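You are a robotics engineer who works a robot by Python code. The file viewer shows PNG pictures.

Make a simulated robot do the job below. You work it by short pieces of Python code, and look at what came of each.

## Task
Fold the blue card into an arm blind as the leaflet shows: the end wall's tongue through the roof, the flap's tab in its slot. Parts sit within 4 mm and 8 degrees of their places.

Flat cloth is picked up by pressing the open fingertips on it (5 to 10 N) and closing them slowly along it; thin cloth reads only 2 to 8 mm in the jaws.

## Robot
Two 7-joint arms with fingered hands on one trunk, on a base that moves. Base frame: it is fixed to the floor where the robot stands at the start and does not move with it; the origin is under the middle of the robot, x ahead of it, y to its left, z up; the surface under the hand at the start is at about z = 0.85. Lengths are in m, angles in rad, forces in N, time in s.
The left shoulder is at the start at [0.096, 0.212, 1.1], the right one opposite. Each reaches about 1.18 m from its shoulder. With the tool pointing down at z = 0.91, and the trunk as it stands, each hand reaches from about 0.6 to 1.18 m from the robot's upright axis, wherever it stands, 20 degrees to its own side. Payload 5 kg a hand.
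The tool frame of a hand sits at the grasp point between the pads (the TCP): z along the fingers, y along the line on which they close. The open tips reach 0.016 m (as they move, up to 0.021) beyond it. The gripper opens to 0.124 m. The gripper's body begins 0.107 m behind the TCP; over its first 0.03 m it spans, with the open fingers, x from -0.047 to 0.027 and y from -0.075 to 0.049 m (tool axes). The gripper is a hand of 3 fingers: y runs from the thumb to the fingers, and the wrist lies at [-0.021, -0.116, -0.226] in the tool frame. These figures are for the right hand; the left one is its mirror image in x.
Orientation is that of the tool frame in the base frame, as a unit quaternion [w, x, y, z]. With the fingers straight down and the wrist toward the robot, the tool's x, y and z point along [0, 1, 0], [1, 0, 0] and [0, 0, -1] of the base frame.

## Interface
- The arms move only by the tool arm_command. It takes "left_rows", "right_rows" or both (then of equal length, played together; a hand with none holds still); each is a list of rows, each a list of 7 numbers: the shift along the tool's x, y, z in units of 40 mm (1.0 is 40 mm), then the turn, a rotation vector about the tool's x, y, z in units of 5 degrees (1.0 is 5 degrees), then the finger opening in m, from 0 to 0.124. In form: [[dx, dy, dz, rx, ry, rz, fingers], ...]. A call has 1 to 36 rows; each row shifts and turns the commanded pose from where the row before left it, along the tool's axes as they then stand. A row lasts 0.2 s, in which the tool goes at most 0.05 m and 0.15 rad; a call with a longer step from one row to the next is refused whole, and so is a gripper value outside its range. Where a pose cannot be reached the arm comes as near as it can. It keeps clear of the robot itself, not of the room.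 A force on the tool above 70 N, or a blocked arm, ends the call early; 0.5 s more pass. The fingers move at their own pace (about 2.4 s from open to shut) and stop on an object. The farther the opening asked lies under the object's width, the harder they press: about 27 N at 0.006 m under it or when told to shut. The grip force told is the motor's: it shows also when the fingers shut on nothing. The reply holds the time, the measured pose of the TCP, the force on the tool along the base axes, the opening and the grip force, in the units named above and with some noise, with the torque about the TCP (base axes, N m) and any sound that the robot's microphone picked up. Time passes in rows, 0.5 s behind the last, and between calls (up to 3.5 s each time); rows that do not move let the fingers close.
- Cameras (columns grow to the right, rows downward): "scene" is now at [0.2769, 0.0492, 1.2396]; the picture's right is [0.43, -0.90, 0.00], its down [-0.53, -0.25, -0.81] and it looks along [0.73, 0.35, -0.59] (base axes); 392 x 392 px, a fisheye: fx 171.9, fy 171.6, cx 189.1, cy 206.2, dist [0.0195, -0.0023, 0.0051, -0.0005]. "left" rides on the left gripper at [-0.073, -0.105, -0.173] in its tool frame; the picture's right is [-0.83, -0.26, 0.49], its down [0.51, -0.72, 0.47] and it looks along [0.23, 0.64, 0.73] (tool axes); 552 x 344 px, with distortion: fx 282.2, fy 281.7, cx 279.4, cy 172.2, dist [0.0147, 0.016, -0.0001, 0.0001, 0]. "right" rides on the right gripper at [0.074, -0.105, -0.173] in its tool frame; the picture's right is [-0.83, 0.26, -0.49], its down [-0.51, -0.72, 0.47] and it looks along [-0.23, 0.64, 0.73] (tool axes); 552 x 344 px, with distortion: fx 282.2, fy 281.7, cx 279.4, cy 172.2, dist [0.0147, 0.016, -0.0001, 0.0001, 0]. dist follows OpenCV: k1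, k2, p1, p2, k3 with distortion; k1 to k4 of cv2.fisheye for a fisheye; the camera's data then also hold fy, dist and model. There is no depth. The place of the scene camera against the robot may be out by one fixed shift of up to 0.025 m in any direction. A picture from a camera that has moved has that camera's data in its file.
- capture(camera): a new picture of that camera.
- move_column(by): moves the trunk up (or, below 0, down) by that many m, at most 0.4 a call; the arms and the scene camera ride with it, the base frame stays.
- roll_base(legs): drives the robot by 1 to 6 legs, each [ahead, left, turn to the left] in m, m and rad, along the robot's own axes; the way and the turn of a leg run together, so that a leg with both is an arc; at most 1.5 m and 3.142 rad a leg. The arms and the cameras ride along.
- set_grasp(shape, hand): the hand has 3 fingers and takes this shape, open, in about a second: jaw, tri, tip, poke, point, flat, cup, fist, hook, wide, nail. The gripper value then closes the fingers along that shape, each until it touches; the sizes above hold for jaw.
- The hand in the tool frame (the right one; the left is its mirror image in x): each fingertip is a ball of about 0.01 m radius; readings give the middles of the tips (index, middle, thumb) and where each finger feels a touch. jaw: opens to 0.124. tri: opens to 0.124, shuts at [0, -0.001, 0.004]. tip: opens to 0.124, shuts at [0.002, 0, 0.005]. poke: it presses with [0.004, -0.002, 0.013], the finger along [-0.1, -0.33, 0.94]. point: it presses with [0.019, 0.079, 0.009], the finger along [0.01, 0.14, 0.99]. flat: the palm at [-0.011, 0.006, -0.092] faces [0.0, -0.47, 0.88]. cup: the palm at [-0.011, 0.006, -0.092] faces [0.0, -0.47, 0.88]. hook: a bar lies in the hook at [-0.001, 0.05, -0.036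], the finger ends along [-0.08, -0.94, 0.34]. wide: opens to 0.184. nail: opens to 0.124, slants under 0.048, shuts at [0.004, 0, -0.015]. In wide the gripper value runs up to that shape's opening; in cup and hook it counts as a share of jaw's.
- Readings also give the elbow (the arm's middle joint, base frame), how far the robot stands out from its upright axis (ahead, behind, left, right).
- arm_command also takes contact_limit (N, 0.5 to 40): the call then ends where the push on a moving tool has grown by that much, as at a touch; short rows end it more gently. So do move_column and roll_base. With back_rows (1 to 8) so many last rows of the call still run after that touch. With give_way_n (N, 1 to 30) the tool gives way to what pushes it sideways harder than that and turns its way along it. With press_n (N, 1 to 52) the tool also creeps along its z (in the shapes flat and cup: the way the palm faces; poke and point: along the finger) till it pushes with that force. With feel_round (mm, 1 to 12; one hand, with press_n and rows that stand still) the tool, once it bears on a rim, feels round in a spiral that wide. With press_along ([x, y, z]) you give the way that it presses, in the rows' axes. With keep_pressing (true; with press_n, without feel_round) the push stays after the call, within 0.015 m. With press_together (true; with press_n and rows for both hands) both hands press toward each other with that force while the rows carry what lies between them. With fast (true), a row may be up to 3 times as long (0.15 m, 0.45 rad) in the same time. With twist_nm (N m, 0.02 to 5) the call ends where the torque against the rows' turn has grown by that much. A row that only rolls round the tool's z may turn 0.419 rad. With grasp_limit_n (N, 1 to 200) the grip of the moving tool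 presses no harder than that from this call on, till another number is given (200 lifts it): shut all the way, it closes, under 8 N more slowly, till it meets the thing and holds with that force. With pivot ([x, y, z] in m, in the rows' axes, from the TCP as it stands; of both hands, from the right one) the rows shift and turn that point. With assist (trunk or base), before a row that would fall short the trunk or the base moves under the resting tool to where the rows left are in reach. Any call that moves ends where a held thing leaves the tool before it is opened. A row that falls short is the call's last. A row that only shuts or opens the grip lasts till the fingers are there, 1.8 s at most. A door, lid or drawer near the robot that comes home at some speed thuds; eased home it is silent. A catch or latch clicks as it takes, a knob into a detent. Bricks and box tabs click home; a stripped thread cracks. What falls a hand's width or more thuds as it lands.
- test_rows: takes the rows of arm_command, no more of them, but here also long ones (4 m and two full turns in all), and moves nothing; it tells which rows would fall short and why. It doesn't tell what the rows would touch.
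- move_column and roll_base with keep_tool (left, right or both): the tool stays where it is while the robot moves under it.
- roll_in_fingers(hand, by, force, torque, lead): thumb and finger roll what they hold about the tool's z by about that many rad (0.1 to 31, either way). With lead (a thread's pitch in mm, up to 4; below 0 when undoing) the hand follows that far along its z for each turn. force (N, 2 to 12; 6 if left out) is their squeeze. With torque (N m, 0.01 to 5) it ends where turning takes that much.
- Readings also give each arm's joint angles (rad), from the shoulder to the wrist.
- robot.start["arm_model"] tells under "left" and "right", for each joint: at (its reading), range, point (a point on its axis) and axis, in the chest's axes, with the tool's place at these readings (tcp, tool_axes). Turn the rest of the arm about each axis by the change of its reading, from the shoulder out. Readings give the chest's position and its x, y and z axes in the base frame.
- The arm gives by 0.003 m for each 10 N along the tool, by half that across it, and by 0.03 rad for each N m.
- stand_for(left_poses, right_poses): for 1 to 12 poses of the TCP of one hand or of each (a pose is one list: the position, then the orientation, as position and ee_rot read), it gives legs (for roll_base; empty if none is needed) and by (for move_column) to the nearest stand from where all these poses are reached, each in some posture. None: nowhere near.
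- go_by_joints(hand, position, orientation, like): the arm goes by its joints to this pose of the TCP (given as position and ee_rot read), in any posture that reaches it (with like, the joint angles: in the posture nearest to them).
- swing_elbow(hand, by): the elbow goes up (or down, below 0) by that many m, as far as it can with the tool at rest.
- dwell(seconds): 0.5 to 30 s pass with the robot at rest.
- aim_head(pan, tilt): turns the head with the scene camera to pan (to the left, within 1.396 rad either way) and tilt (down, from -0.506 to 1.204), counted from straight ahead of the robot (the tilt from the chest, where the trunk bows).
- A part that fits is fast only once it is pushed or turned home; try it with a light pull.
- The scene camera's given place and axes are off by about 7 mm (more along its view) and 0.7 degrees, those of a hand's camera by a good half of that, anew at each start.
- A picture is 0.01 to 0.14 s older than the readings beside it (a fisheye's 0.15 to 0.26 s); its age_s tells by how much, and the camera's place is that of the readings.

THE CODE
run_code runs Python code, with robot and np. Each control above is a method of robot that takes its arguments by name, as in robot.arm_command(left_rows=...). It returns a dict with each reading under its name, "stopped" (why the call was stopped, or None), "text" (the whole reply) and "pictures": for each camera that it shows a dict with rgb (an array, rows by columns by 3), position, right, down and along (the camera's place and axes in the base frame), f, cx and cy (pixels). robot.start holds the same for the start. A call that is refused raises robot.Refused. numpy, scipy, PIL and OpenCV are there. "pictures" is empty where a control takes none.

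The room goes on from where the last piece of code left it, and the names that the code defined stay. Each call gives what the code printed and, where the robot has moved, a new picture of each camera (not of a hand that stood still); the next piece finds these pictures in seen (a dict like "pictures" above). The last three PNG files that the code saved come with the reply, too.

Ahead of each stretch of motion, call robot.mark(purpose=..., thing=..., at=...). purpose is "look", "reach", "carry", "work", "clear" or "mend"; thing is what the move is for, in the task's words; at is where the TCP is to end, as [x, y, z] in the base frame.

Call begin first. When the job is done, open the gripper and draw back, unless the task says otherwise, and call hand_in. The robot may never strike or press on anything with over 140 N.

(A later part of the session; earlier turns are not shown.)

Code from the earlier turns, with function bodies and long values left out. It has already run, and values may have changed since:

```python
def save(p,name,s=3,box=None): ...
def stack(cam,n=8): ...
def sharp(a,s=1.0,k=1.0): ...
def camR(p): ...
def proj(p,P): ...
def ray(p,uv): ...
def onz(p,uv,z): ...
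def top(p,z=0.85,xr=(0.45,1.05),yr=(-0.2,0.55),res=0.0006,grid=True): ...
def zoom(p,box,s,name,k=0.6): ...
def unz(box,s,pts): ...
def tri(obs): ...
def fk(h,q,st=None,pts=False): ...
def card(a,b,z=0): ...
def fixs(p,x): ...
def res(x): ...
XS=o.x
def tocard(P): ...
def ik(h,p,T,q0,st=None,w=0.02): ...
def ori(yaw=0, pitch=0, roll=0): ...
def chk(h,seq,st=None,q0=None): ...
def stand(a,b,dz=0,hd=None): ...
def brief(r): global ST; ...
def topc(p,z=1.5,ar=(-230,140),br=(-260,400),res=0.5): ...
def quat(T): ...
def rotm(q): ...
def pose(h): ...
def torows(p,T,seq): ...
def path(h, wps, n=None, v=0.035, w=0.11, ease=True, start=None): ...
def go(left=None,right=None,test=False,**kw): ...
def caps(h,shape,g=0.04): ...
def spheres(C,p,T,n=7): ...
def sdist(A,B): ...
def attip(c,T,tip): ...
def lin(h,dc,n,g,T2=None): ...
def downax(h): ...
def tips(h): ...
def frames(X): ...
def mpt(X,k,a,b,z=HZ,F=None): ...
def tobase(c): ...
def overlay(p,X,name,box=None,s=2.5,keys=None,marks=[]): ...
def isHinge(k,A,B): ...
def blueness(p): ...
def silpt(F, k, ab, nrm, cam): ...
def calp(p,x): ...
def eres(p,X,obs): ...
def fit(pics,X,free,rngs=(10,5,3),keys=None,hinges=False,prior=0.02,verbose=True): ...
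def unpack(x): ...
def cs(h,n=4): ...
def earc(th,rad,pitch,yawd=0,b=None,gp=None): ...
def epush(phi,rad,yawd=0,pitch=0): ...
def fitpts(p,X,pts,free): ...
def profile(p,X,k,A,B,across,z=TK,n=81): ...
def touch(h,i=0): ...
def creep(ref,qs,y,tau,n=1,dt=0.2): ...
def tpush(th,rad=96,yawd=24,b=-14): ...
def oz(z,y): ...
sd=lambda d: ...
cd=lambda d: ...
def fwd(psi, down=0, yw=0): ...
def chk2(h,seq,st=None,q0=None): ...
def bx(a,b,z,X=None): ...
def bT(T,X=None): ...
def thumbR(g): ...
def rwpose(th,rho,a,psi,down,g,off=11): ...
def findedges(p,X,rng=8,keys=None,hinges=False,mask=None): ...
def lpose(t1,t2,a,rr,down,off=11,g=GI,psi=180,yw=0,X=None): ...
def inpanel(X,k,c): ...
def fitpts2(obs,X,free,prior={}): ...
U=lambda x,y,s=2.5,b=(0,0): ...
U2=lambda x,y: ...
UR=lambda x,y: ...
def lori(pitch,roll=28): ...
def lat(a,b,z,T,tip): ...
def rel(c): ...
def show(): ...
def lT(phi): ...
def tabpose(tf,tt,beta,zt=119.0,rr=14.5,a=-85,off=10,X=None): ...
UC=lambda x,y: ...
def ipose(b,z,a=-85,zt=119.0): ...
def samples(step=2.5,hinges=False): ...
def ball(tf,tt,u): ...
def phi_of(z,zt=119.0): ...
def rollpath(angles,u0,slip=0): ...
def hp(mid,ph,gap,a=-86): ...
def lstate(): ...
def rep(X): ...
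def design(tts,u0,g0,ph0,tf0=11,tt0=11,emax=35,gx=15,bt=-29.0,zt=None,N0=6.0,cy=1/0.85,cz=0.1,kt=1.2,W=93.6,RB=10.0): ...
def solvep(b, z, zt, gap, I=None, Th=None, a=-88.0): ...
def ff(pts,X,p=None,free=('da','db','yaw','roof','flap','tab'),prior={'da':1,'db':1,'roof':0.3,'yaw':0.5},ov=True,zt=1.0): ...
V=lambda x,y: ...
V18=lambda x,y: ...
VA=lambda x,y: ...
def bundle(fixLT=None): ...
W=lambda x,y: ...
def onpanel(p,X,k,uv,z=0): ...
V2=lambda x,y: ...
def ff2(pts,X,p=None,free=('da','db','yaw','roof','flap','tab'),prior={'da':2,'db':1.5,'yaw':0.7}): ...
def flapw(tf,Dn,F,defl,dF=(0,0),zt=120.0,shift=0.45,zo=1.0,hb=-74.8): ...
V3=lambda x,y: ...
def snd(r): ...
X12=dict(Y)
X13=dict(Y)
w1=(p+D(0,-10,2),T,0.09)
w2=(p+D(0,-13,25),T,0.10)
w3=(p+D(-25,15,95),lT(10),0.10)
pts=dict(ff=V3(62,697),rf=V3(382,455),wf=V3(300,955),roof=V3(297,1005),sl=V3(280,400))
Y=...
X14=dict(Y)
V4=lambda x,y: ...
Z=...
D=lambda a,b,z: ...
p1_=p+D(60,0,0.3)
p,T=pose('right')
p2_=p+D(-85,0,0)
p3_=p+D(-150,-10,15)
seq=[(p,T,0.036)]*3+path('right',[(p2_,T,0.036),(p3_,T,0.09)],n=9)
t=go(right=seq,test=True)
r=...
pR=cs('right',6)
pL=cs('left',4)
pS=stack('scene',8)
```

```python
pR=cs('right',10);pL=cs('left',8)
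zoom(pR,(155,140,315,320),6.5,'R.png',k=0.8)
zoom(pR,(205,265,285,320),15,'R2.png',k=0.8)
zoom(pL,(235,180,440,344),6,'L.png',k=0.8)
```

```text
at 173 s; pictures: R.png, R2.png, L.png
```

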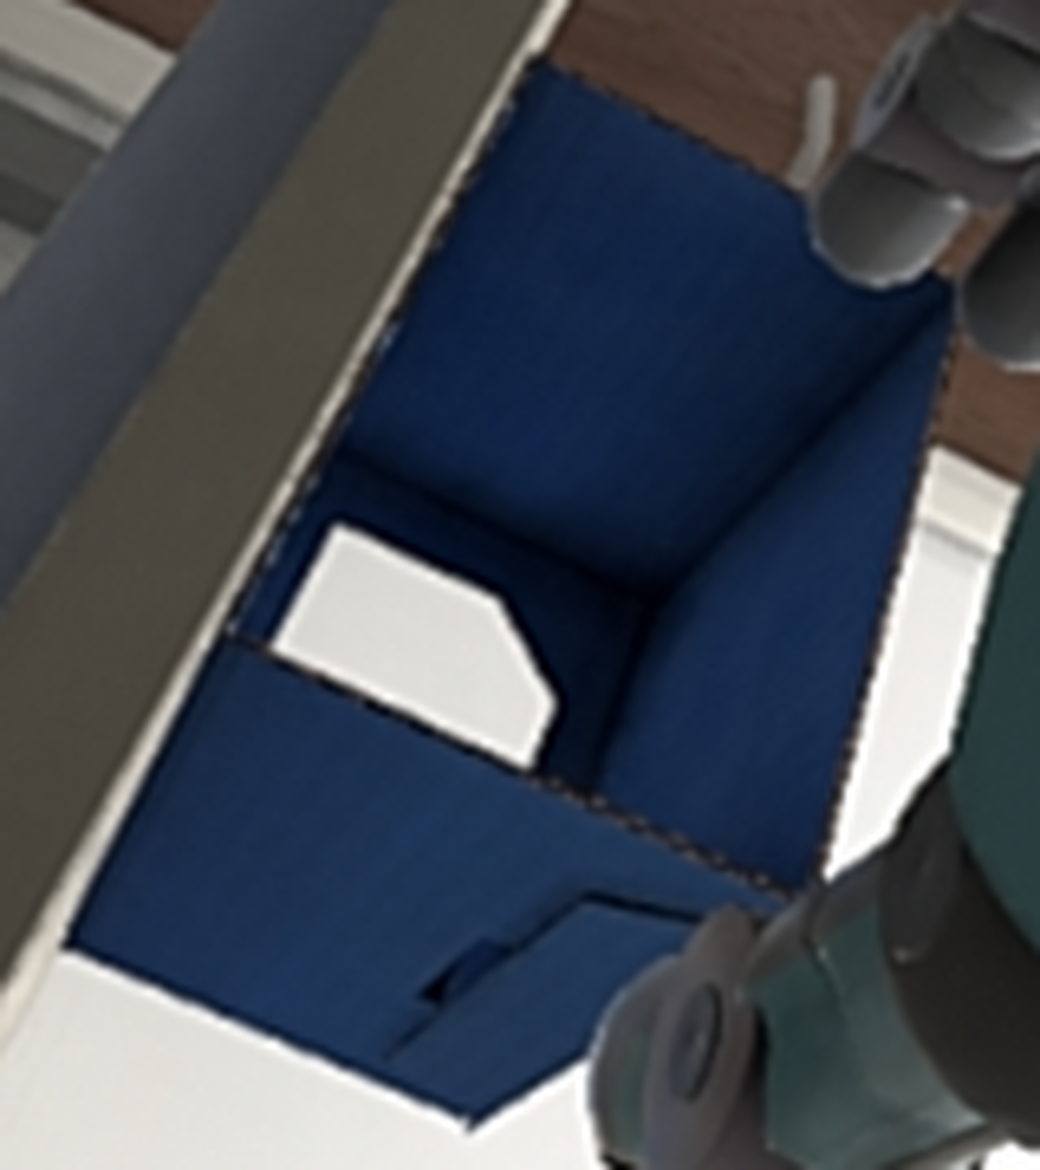

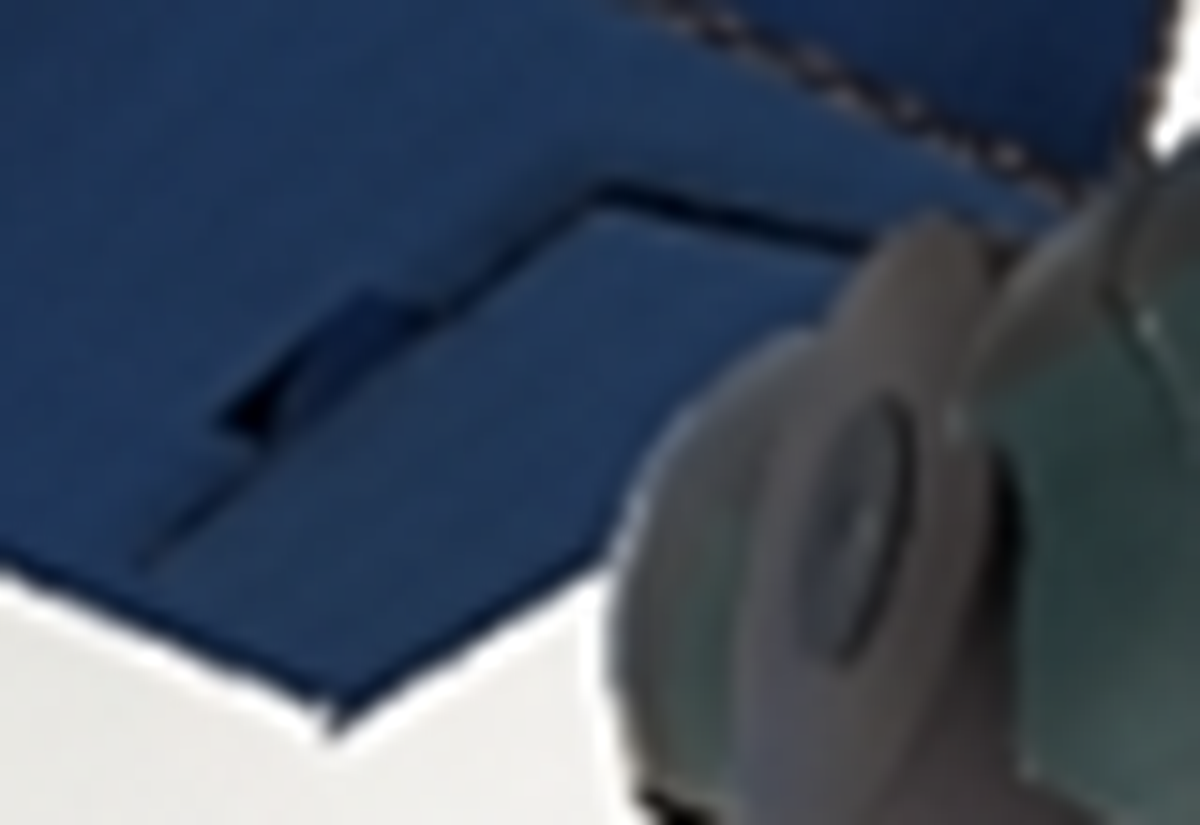

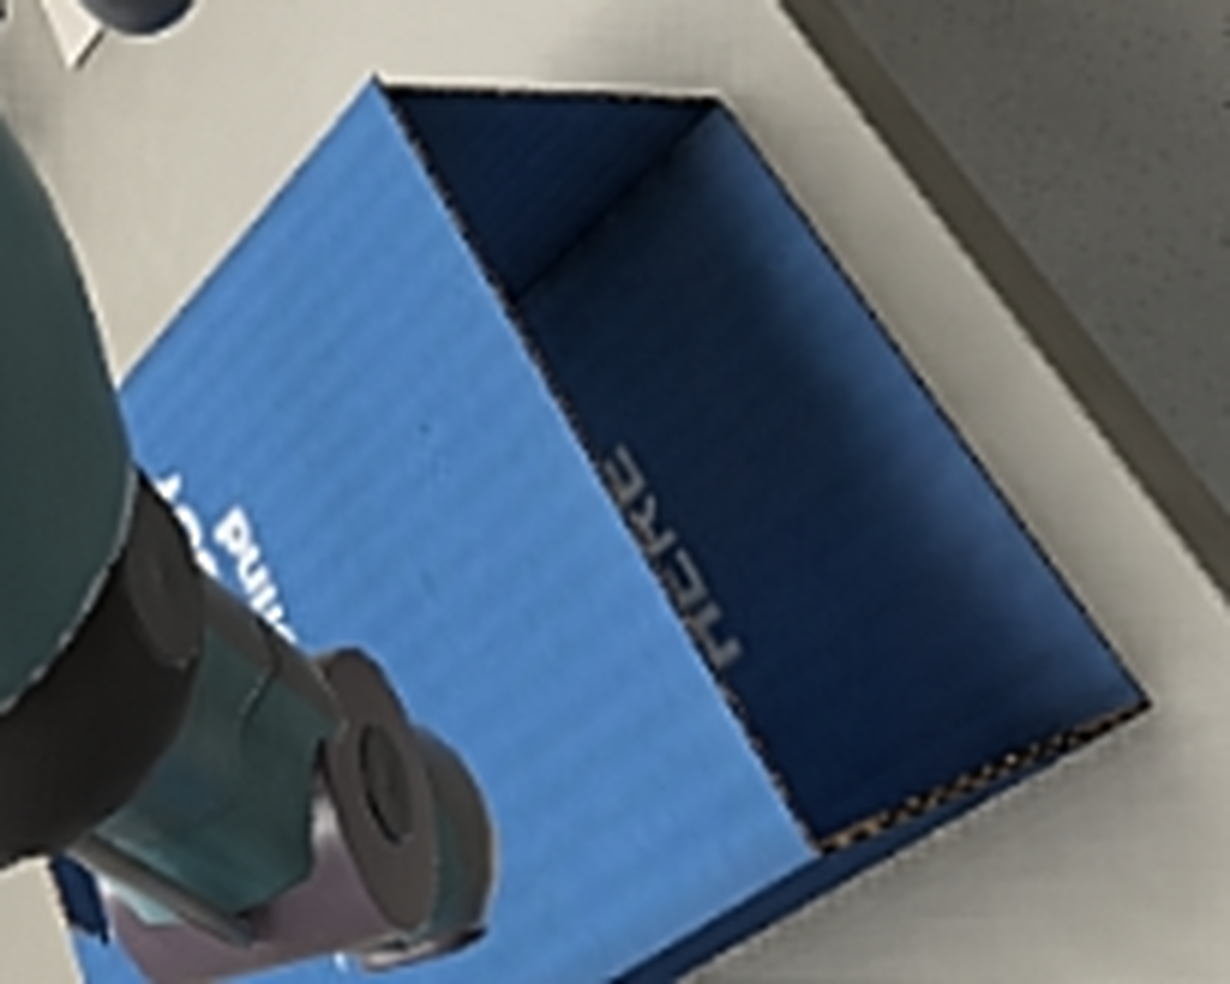

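```python
A=lambda x,y:U(x,y,6.5,(155,140));B=lambda x,y:U(x,y,15,(205,265));C=lambda x,y:U(x,y,6,(235,180))
oR=[(pR,('floor',-182,70,1),A(537,60)),(pR,('floor',-182,-70,1),A(228,635)),(pR,('lw',-182,175.5,1),A(955,283)),(pR,('rw',13,-172.5,0),B(322,712)),(pR,('roof',13,320,1),B(328,745)),(pR,('flap',-19,349.5,0),B(140,575)),(pR,('flap',-152.4,349.5,0),B(598,208)),(pR,('rw',-58.5,-138.5,0),B(215,425)),(pR,('rw',-182,-172.5,1),A(808,903)),
 (pR,('end',9.5,48,1),A(335,520)),(pR,('end',58,48,1),A(497,596)),(pR,('end',82.3,28,1),A(558,700))]
X0=dict(X14,da=0,db=5,yaw=1,tab=93,lw=90,rw=90,roof=90.5)
Z=fitpts2(oR,X0,['da','db','dz','yaw','pitch','roll','lw','rw','roof','flap','end'],prior={'dz':2,'pitch':0.7,'roll':0.7})
oL=[(pL,('roof',-182,320,0),C(375,72)),(pL,('roof',-182,175.5,0),C(818,860)),(pL,('floor',-182,70,0),C(1153,706)),(pL,('floor',-182,-70,1),C(720,93)),(pL,('rw',-182,-172.5,1),C(388,88))]
ZL=fitpts2(oL,Z,['da','db','dz','yaw','pitch','roll','lw','rw','roof'],prior={'dz':3,'pitch':1,'roll':1,'yaw':1.5})
overlay(pR,Z,'Ro.png',(155,140,315,320),6.5,keys=['floor','end','rw','lw','roof','flap'])
overlay(pL,ZL,'Lo.png',(235,180,440,344),6,keys=['floor','end','rw','lw','roof'])
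save(stack('scene',4),'S.png',4,(80,130,392,260))
```

```text
{'da': 0.77, 'db': 11.79, 'dz': -0.19, 'yaw': 1.22, 'pitch': 0.23, 'roll': -1.2, 'lw': 90.95, 'rw': 88.61, 'roof': 89.75, 'flap': 91.91, 'end': 90.6} [-1.  -0.6  0.9  0.3  1.5  0.3  0.   0.1 -0.3 -0.   0.3 -0.  -0.1  0.1
 -0.3  0.1 -1.  -0.4  0.2  0.8  0.2  0.2 -0.6 -0.6 -0.   0.1 -0.4]
{'da': -1.28, 'db': 3.36, 'dz': 1.67, 'yaw': -0.15, 'pitch': -0.13, 'roll': -1.77, 'lw': 91.64, 'rw': 88.05, 'roof': 89.44} [ 0.  -0.2 -0.2  0.2  0.2 -0.5 -0.1  0.7  0.2 -0.1  0.3 -0.2 -0.3 -0.5]
at 173 s; pictures: Ro.png, Lo.png, S.png
```

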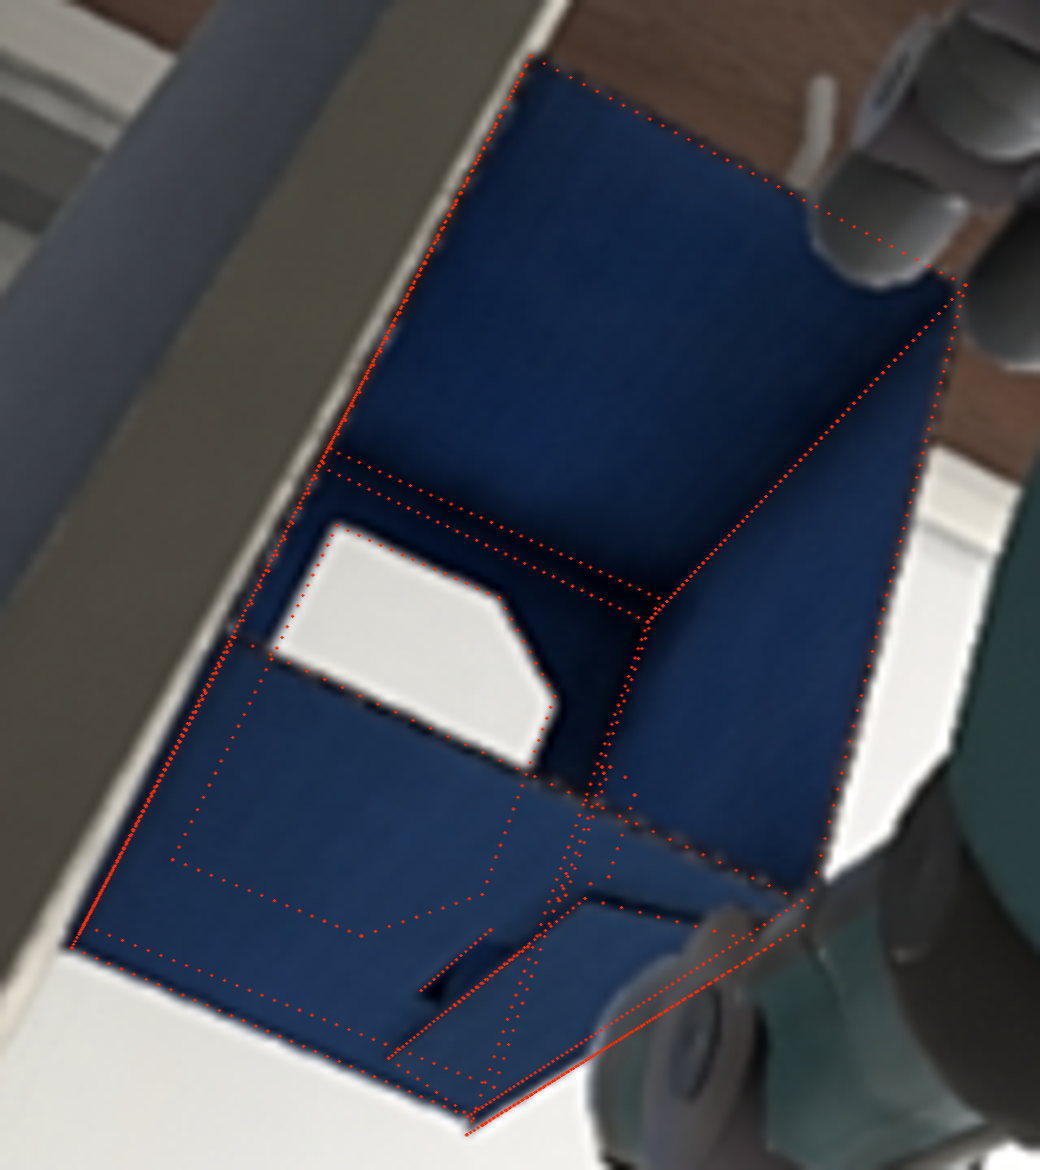

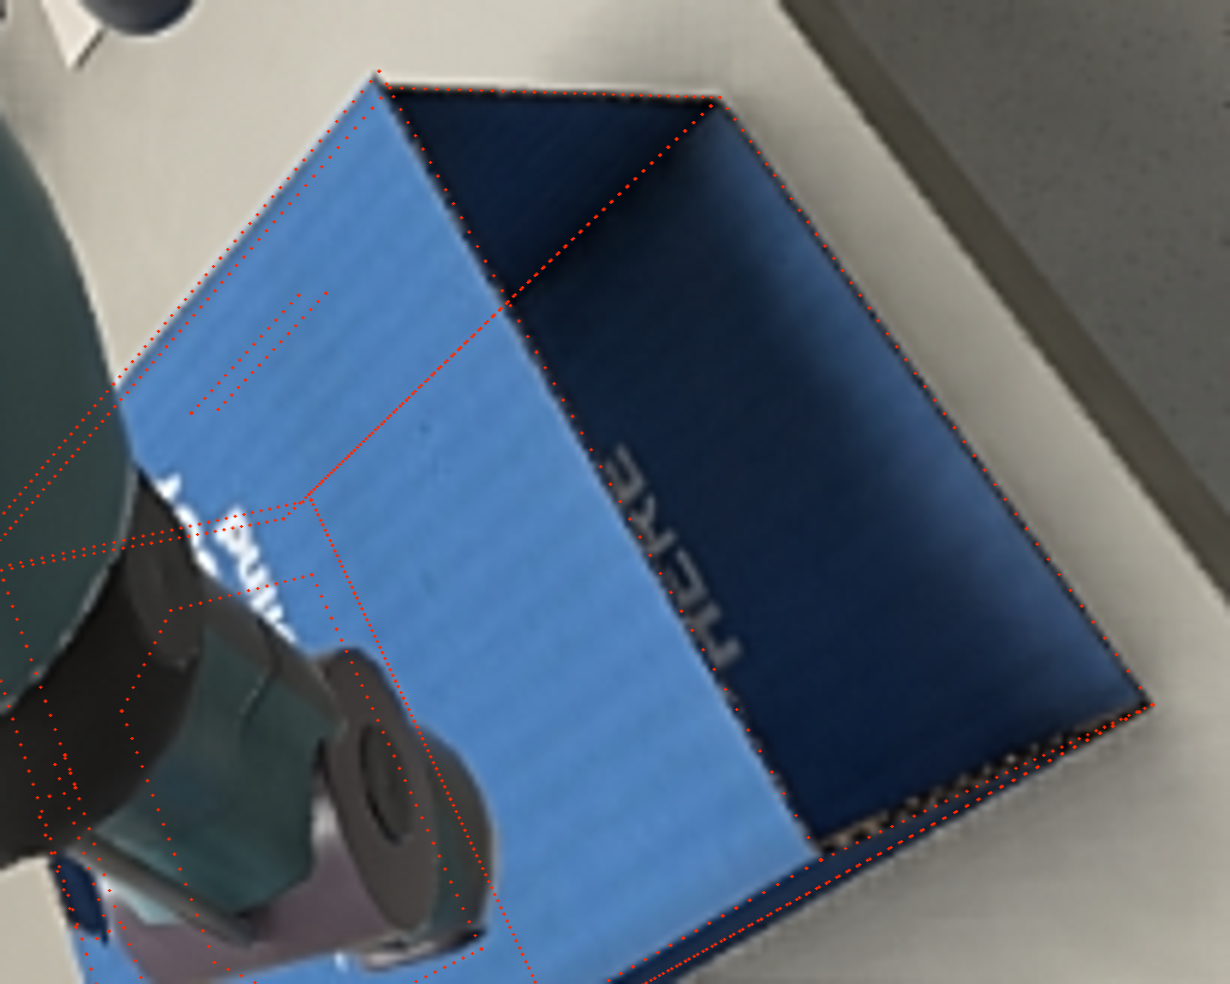

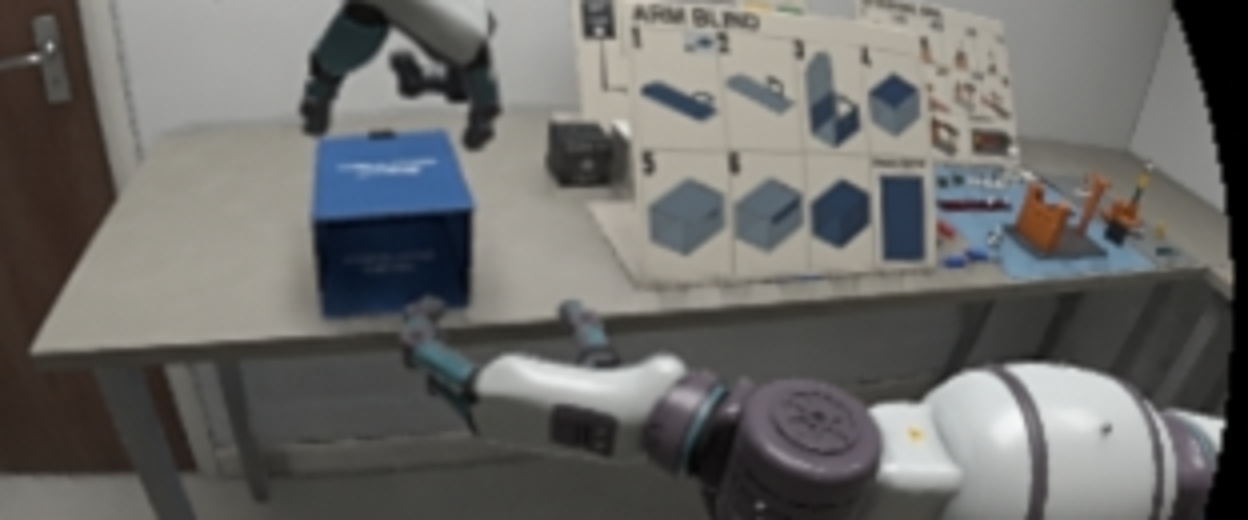

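```python
p,T=pose('left');w=(p+D(-80,20,55),T,0.11)
robot.mark(purpose='clear',thing="arm blind",at=list(map(float,w[0])))
seq=path('left',[w],n=5)
t=go(left=seq,test=True)
if 'every row is in reach' in t['text']:
    r=go(left=seq);snd(r)
pR=cs('right',6);zoom(pR,(205,265,285,320),15,'R2.png',k=0.8)
save(stack('scene',4),'S.png',4,(80,100,392,260))
```

```text
every row is in reach
left fingertips at the last pose, as now bent (base frame): [[0.452, 0.048, 1.09], [0.448, 0.103, 1.16], [0.483, 0.162, 1.11]]
t 174.3 stopped: None
  left card [-298.    20.4  253.6] F [-0.5 -0.2 -0.6] gap 0.1086 grip 0.1 q [ 2.68  0.69 -1.63  1.96  1.76 -1.05 -0.44]
  right card [-287.5  -73.4   62.3] F [-0.2  0.7 -0.6] gap 0.0872 grip 0.0 q [ 1.74  1.14 -1.44  2.38 -0.3  -0.54  0.05]
  | left_fingertips: [[-0.0004, 0.0635, 0.0046], [0.0118, -0.0038, -0.0564], [0.0011, -0.0658, 0.0036]]
  | right_fingertips: [[0.0093, 0.0536, 0.0058], [-0.0153, 0.054, 0.0054], [0.0, -0.0558, 0.0026]]
  | left joints allow a turn about the tool's z of: [2.793, -2.967]
SOUND/other: ['time_s: 174.3']
at 174 s; pictures: scene, left, R2.png, S.png
```

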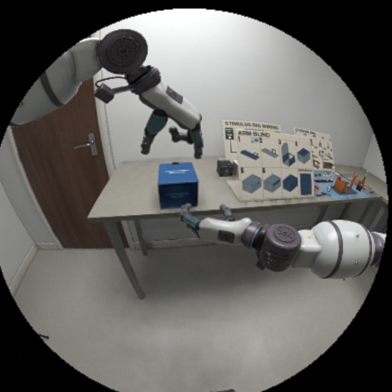

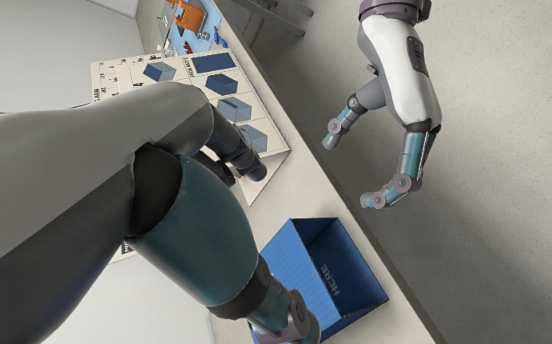

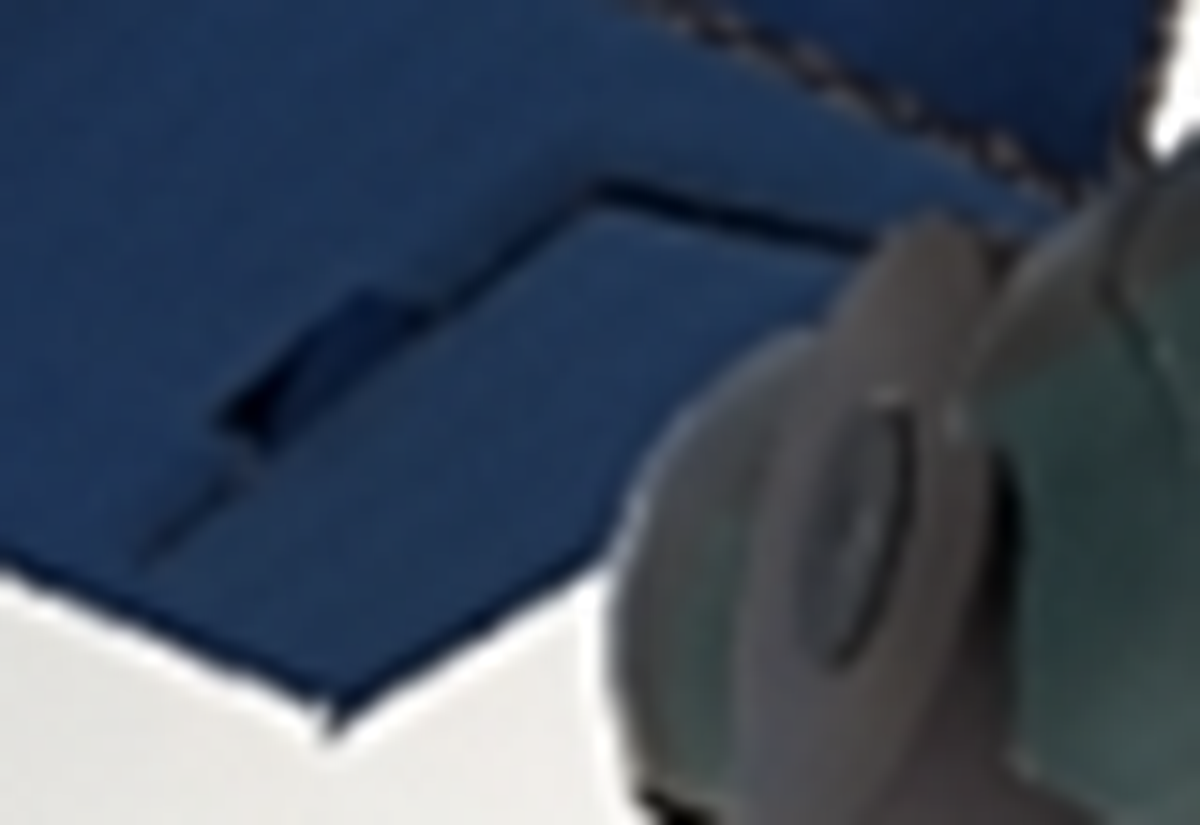

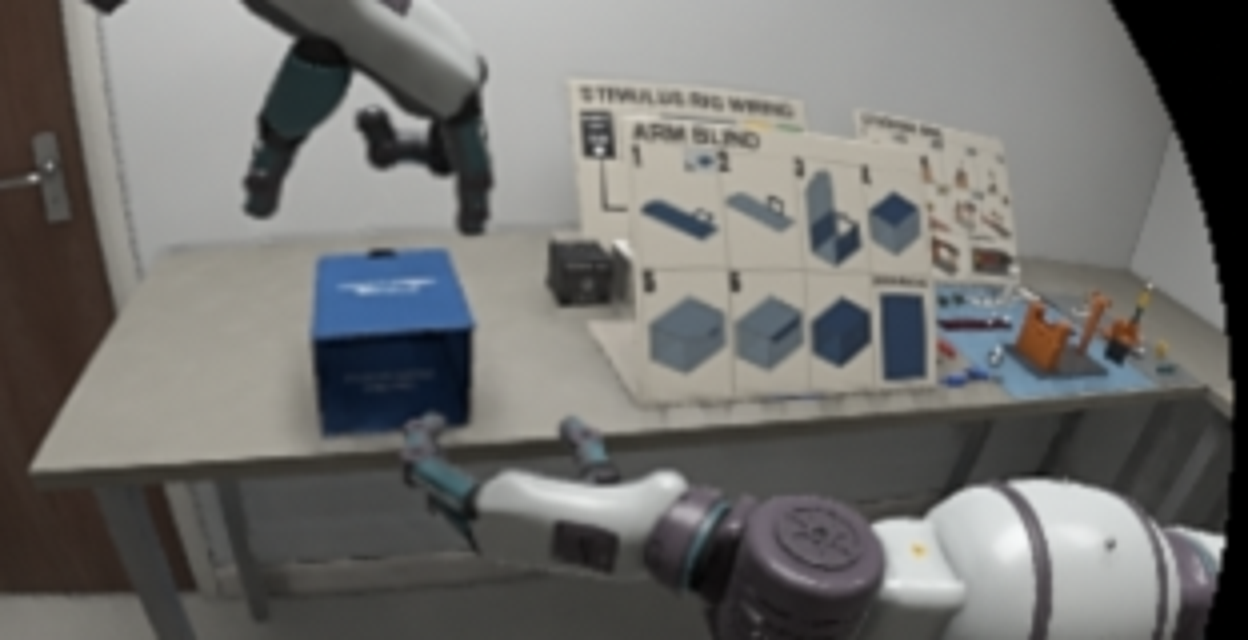

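Request:
hand_in()

```text
Handed in.
```

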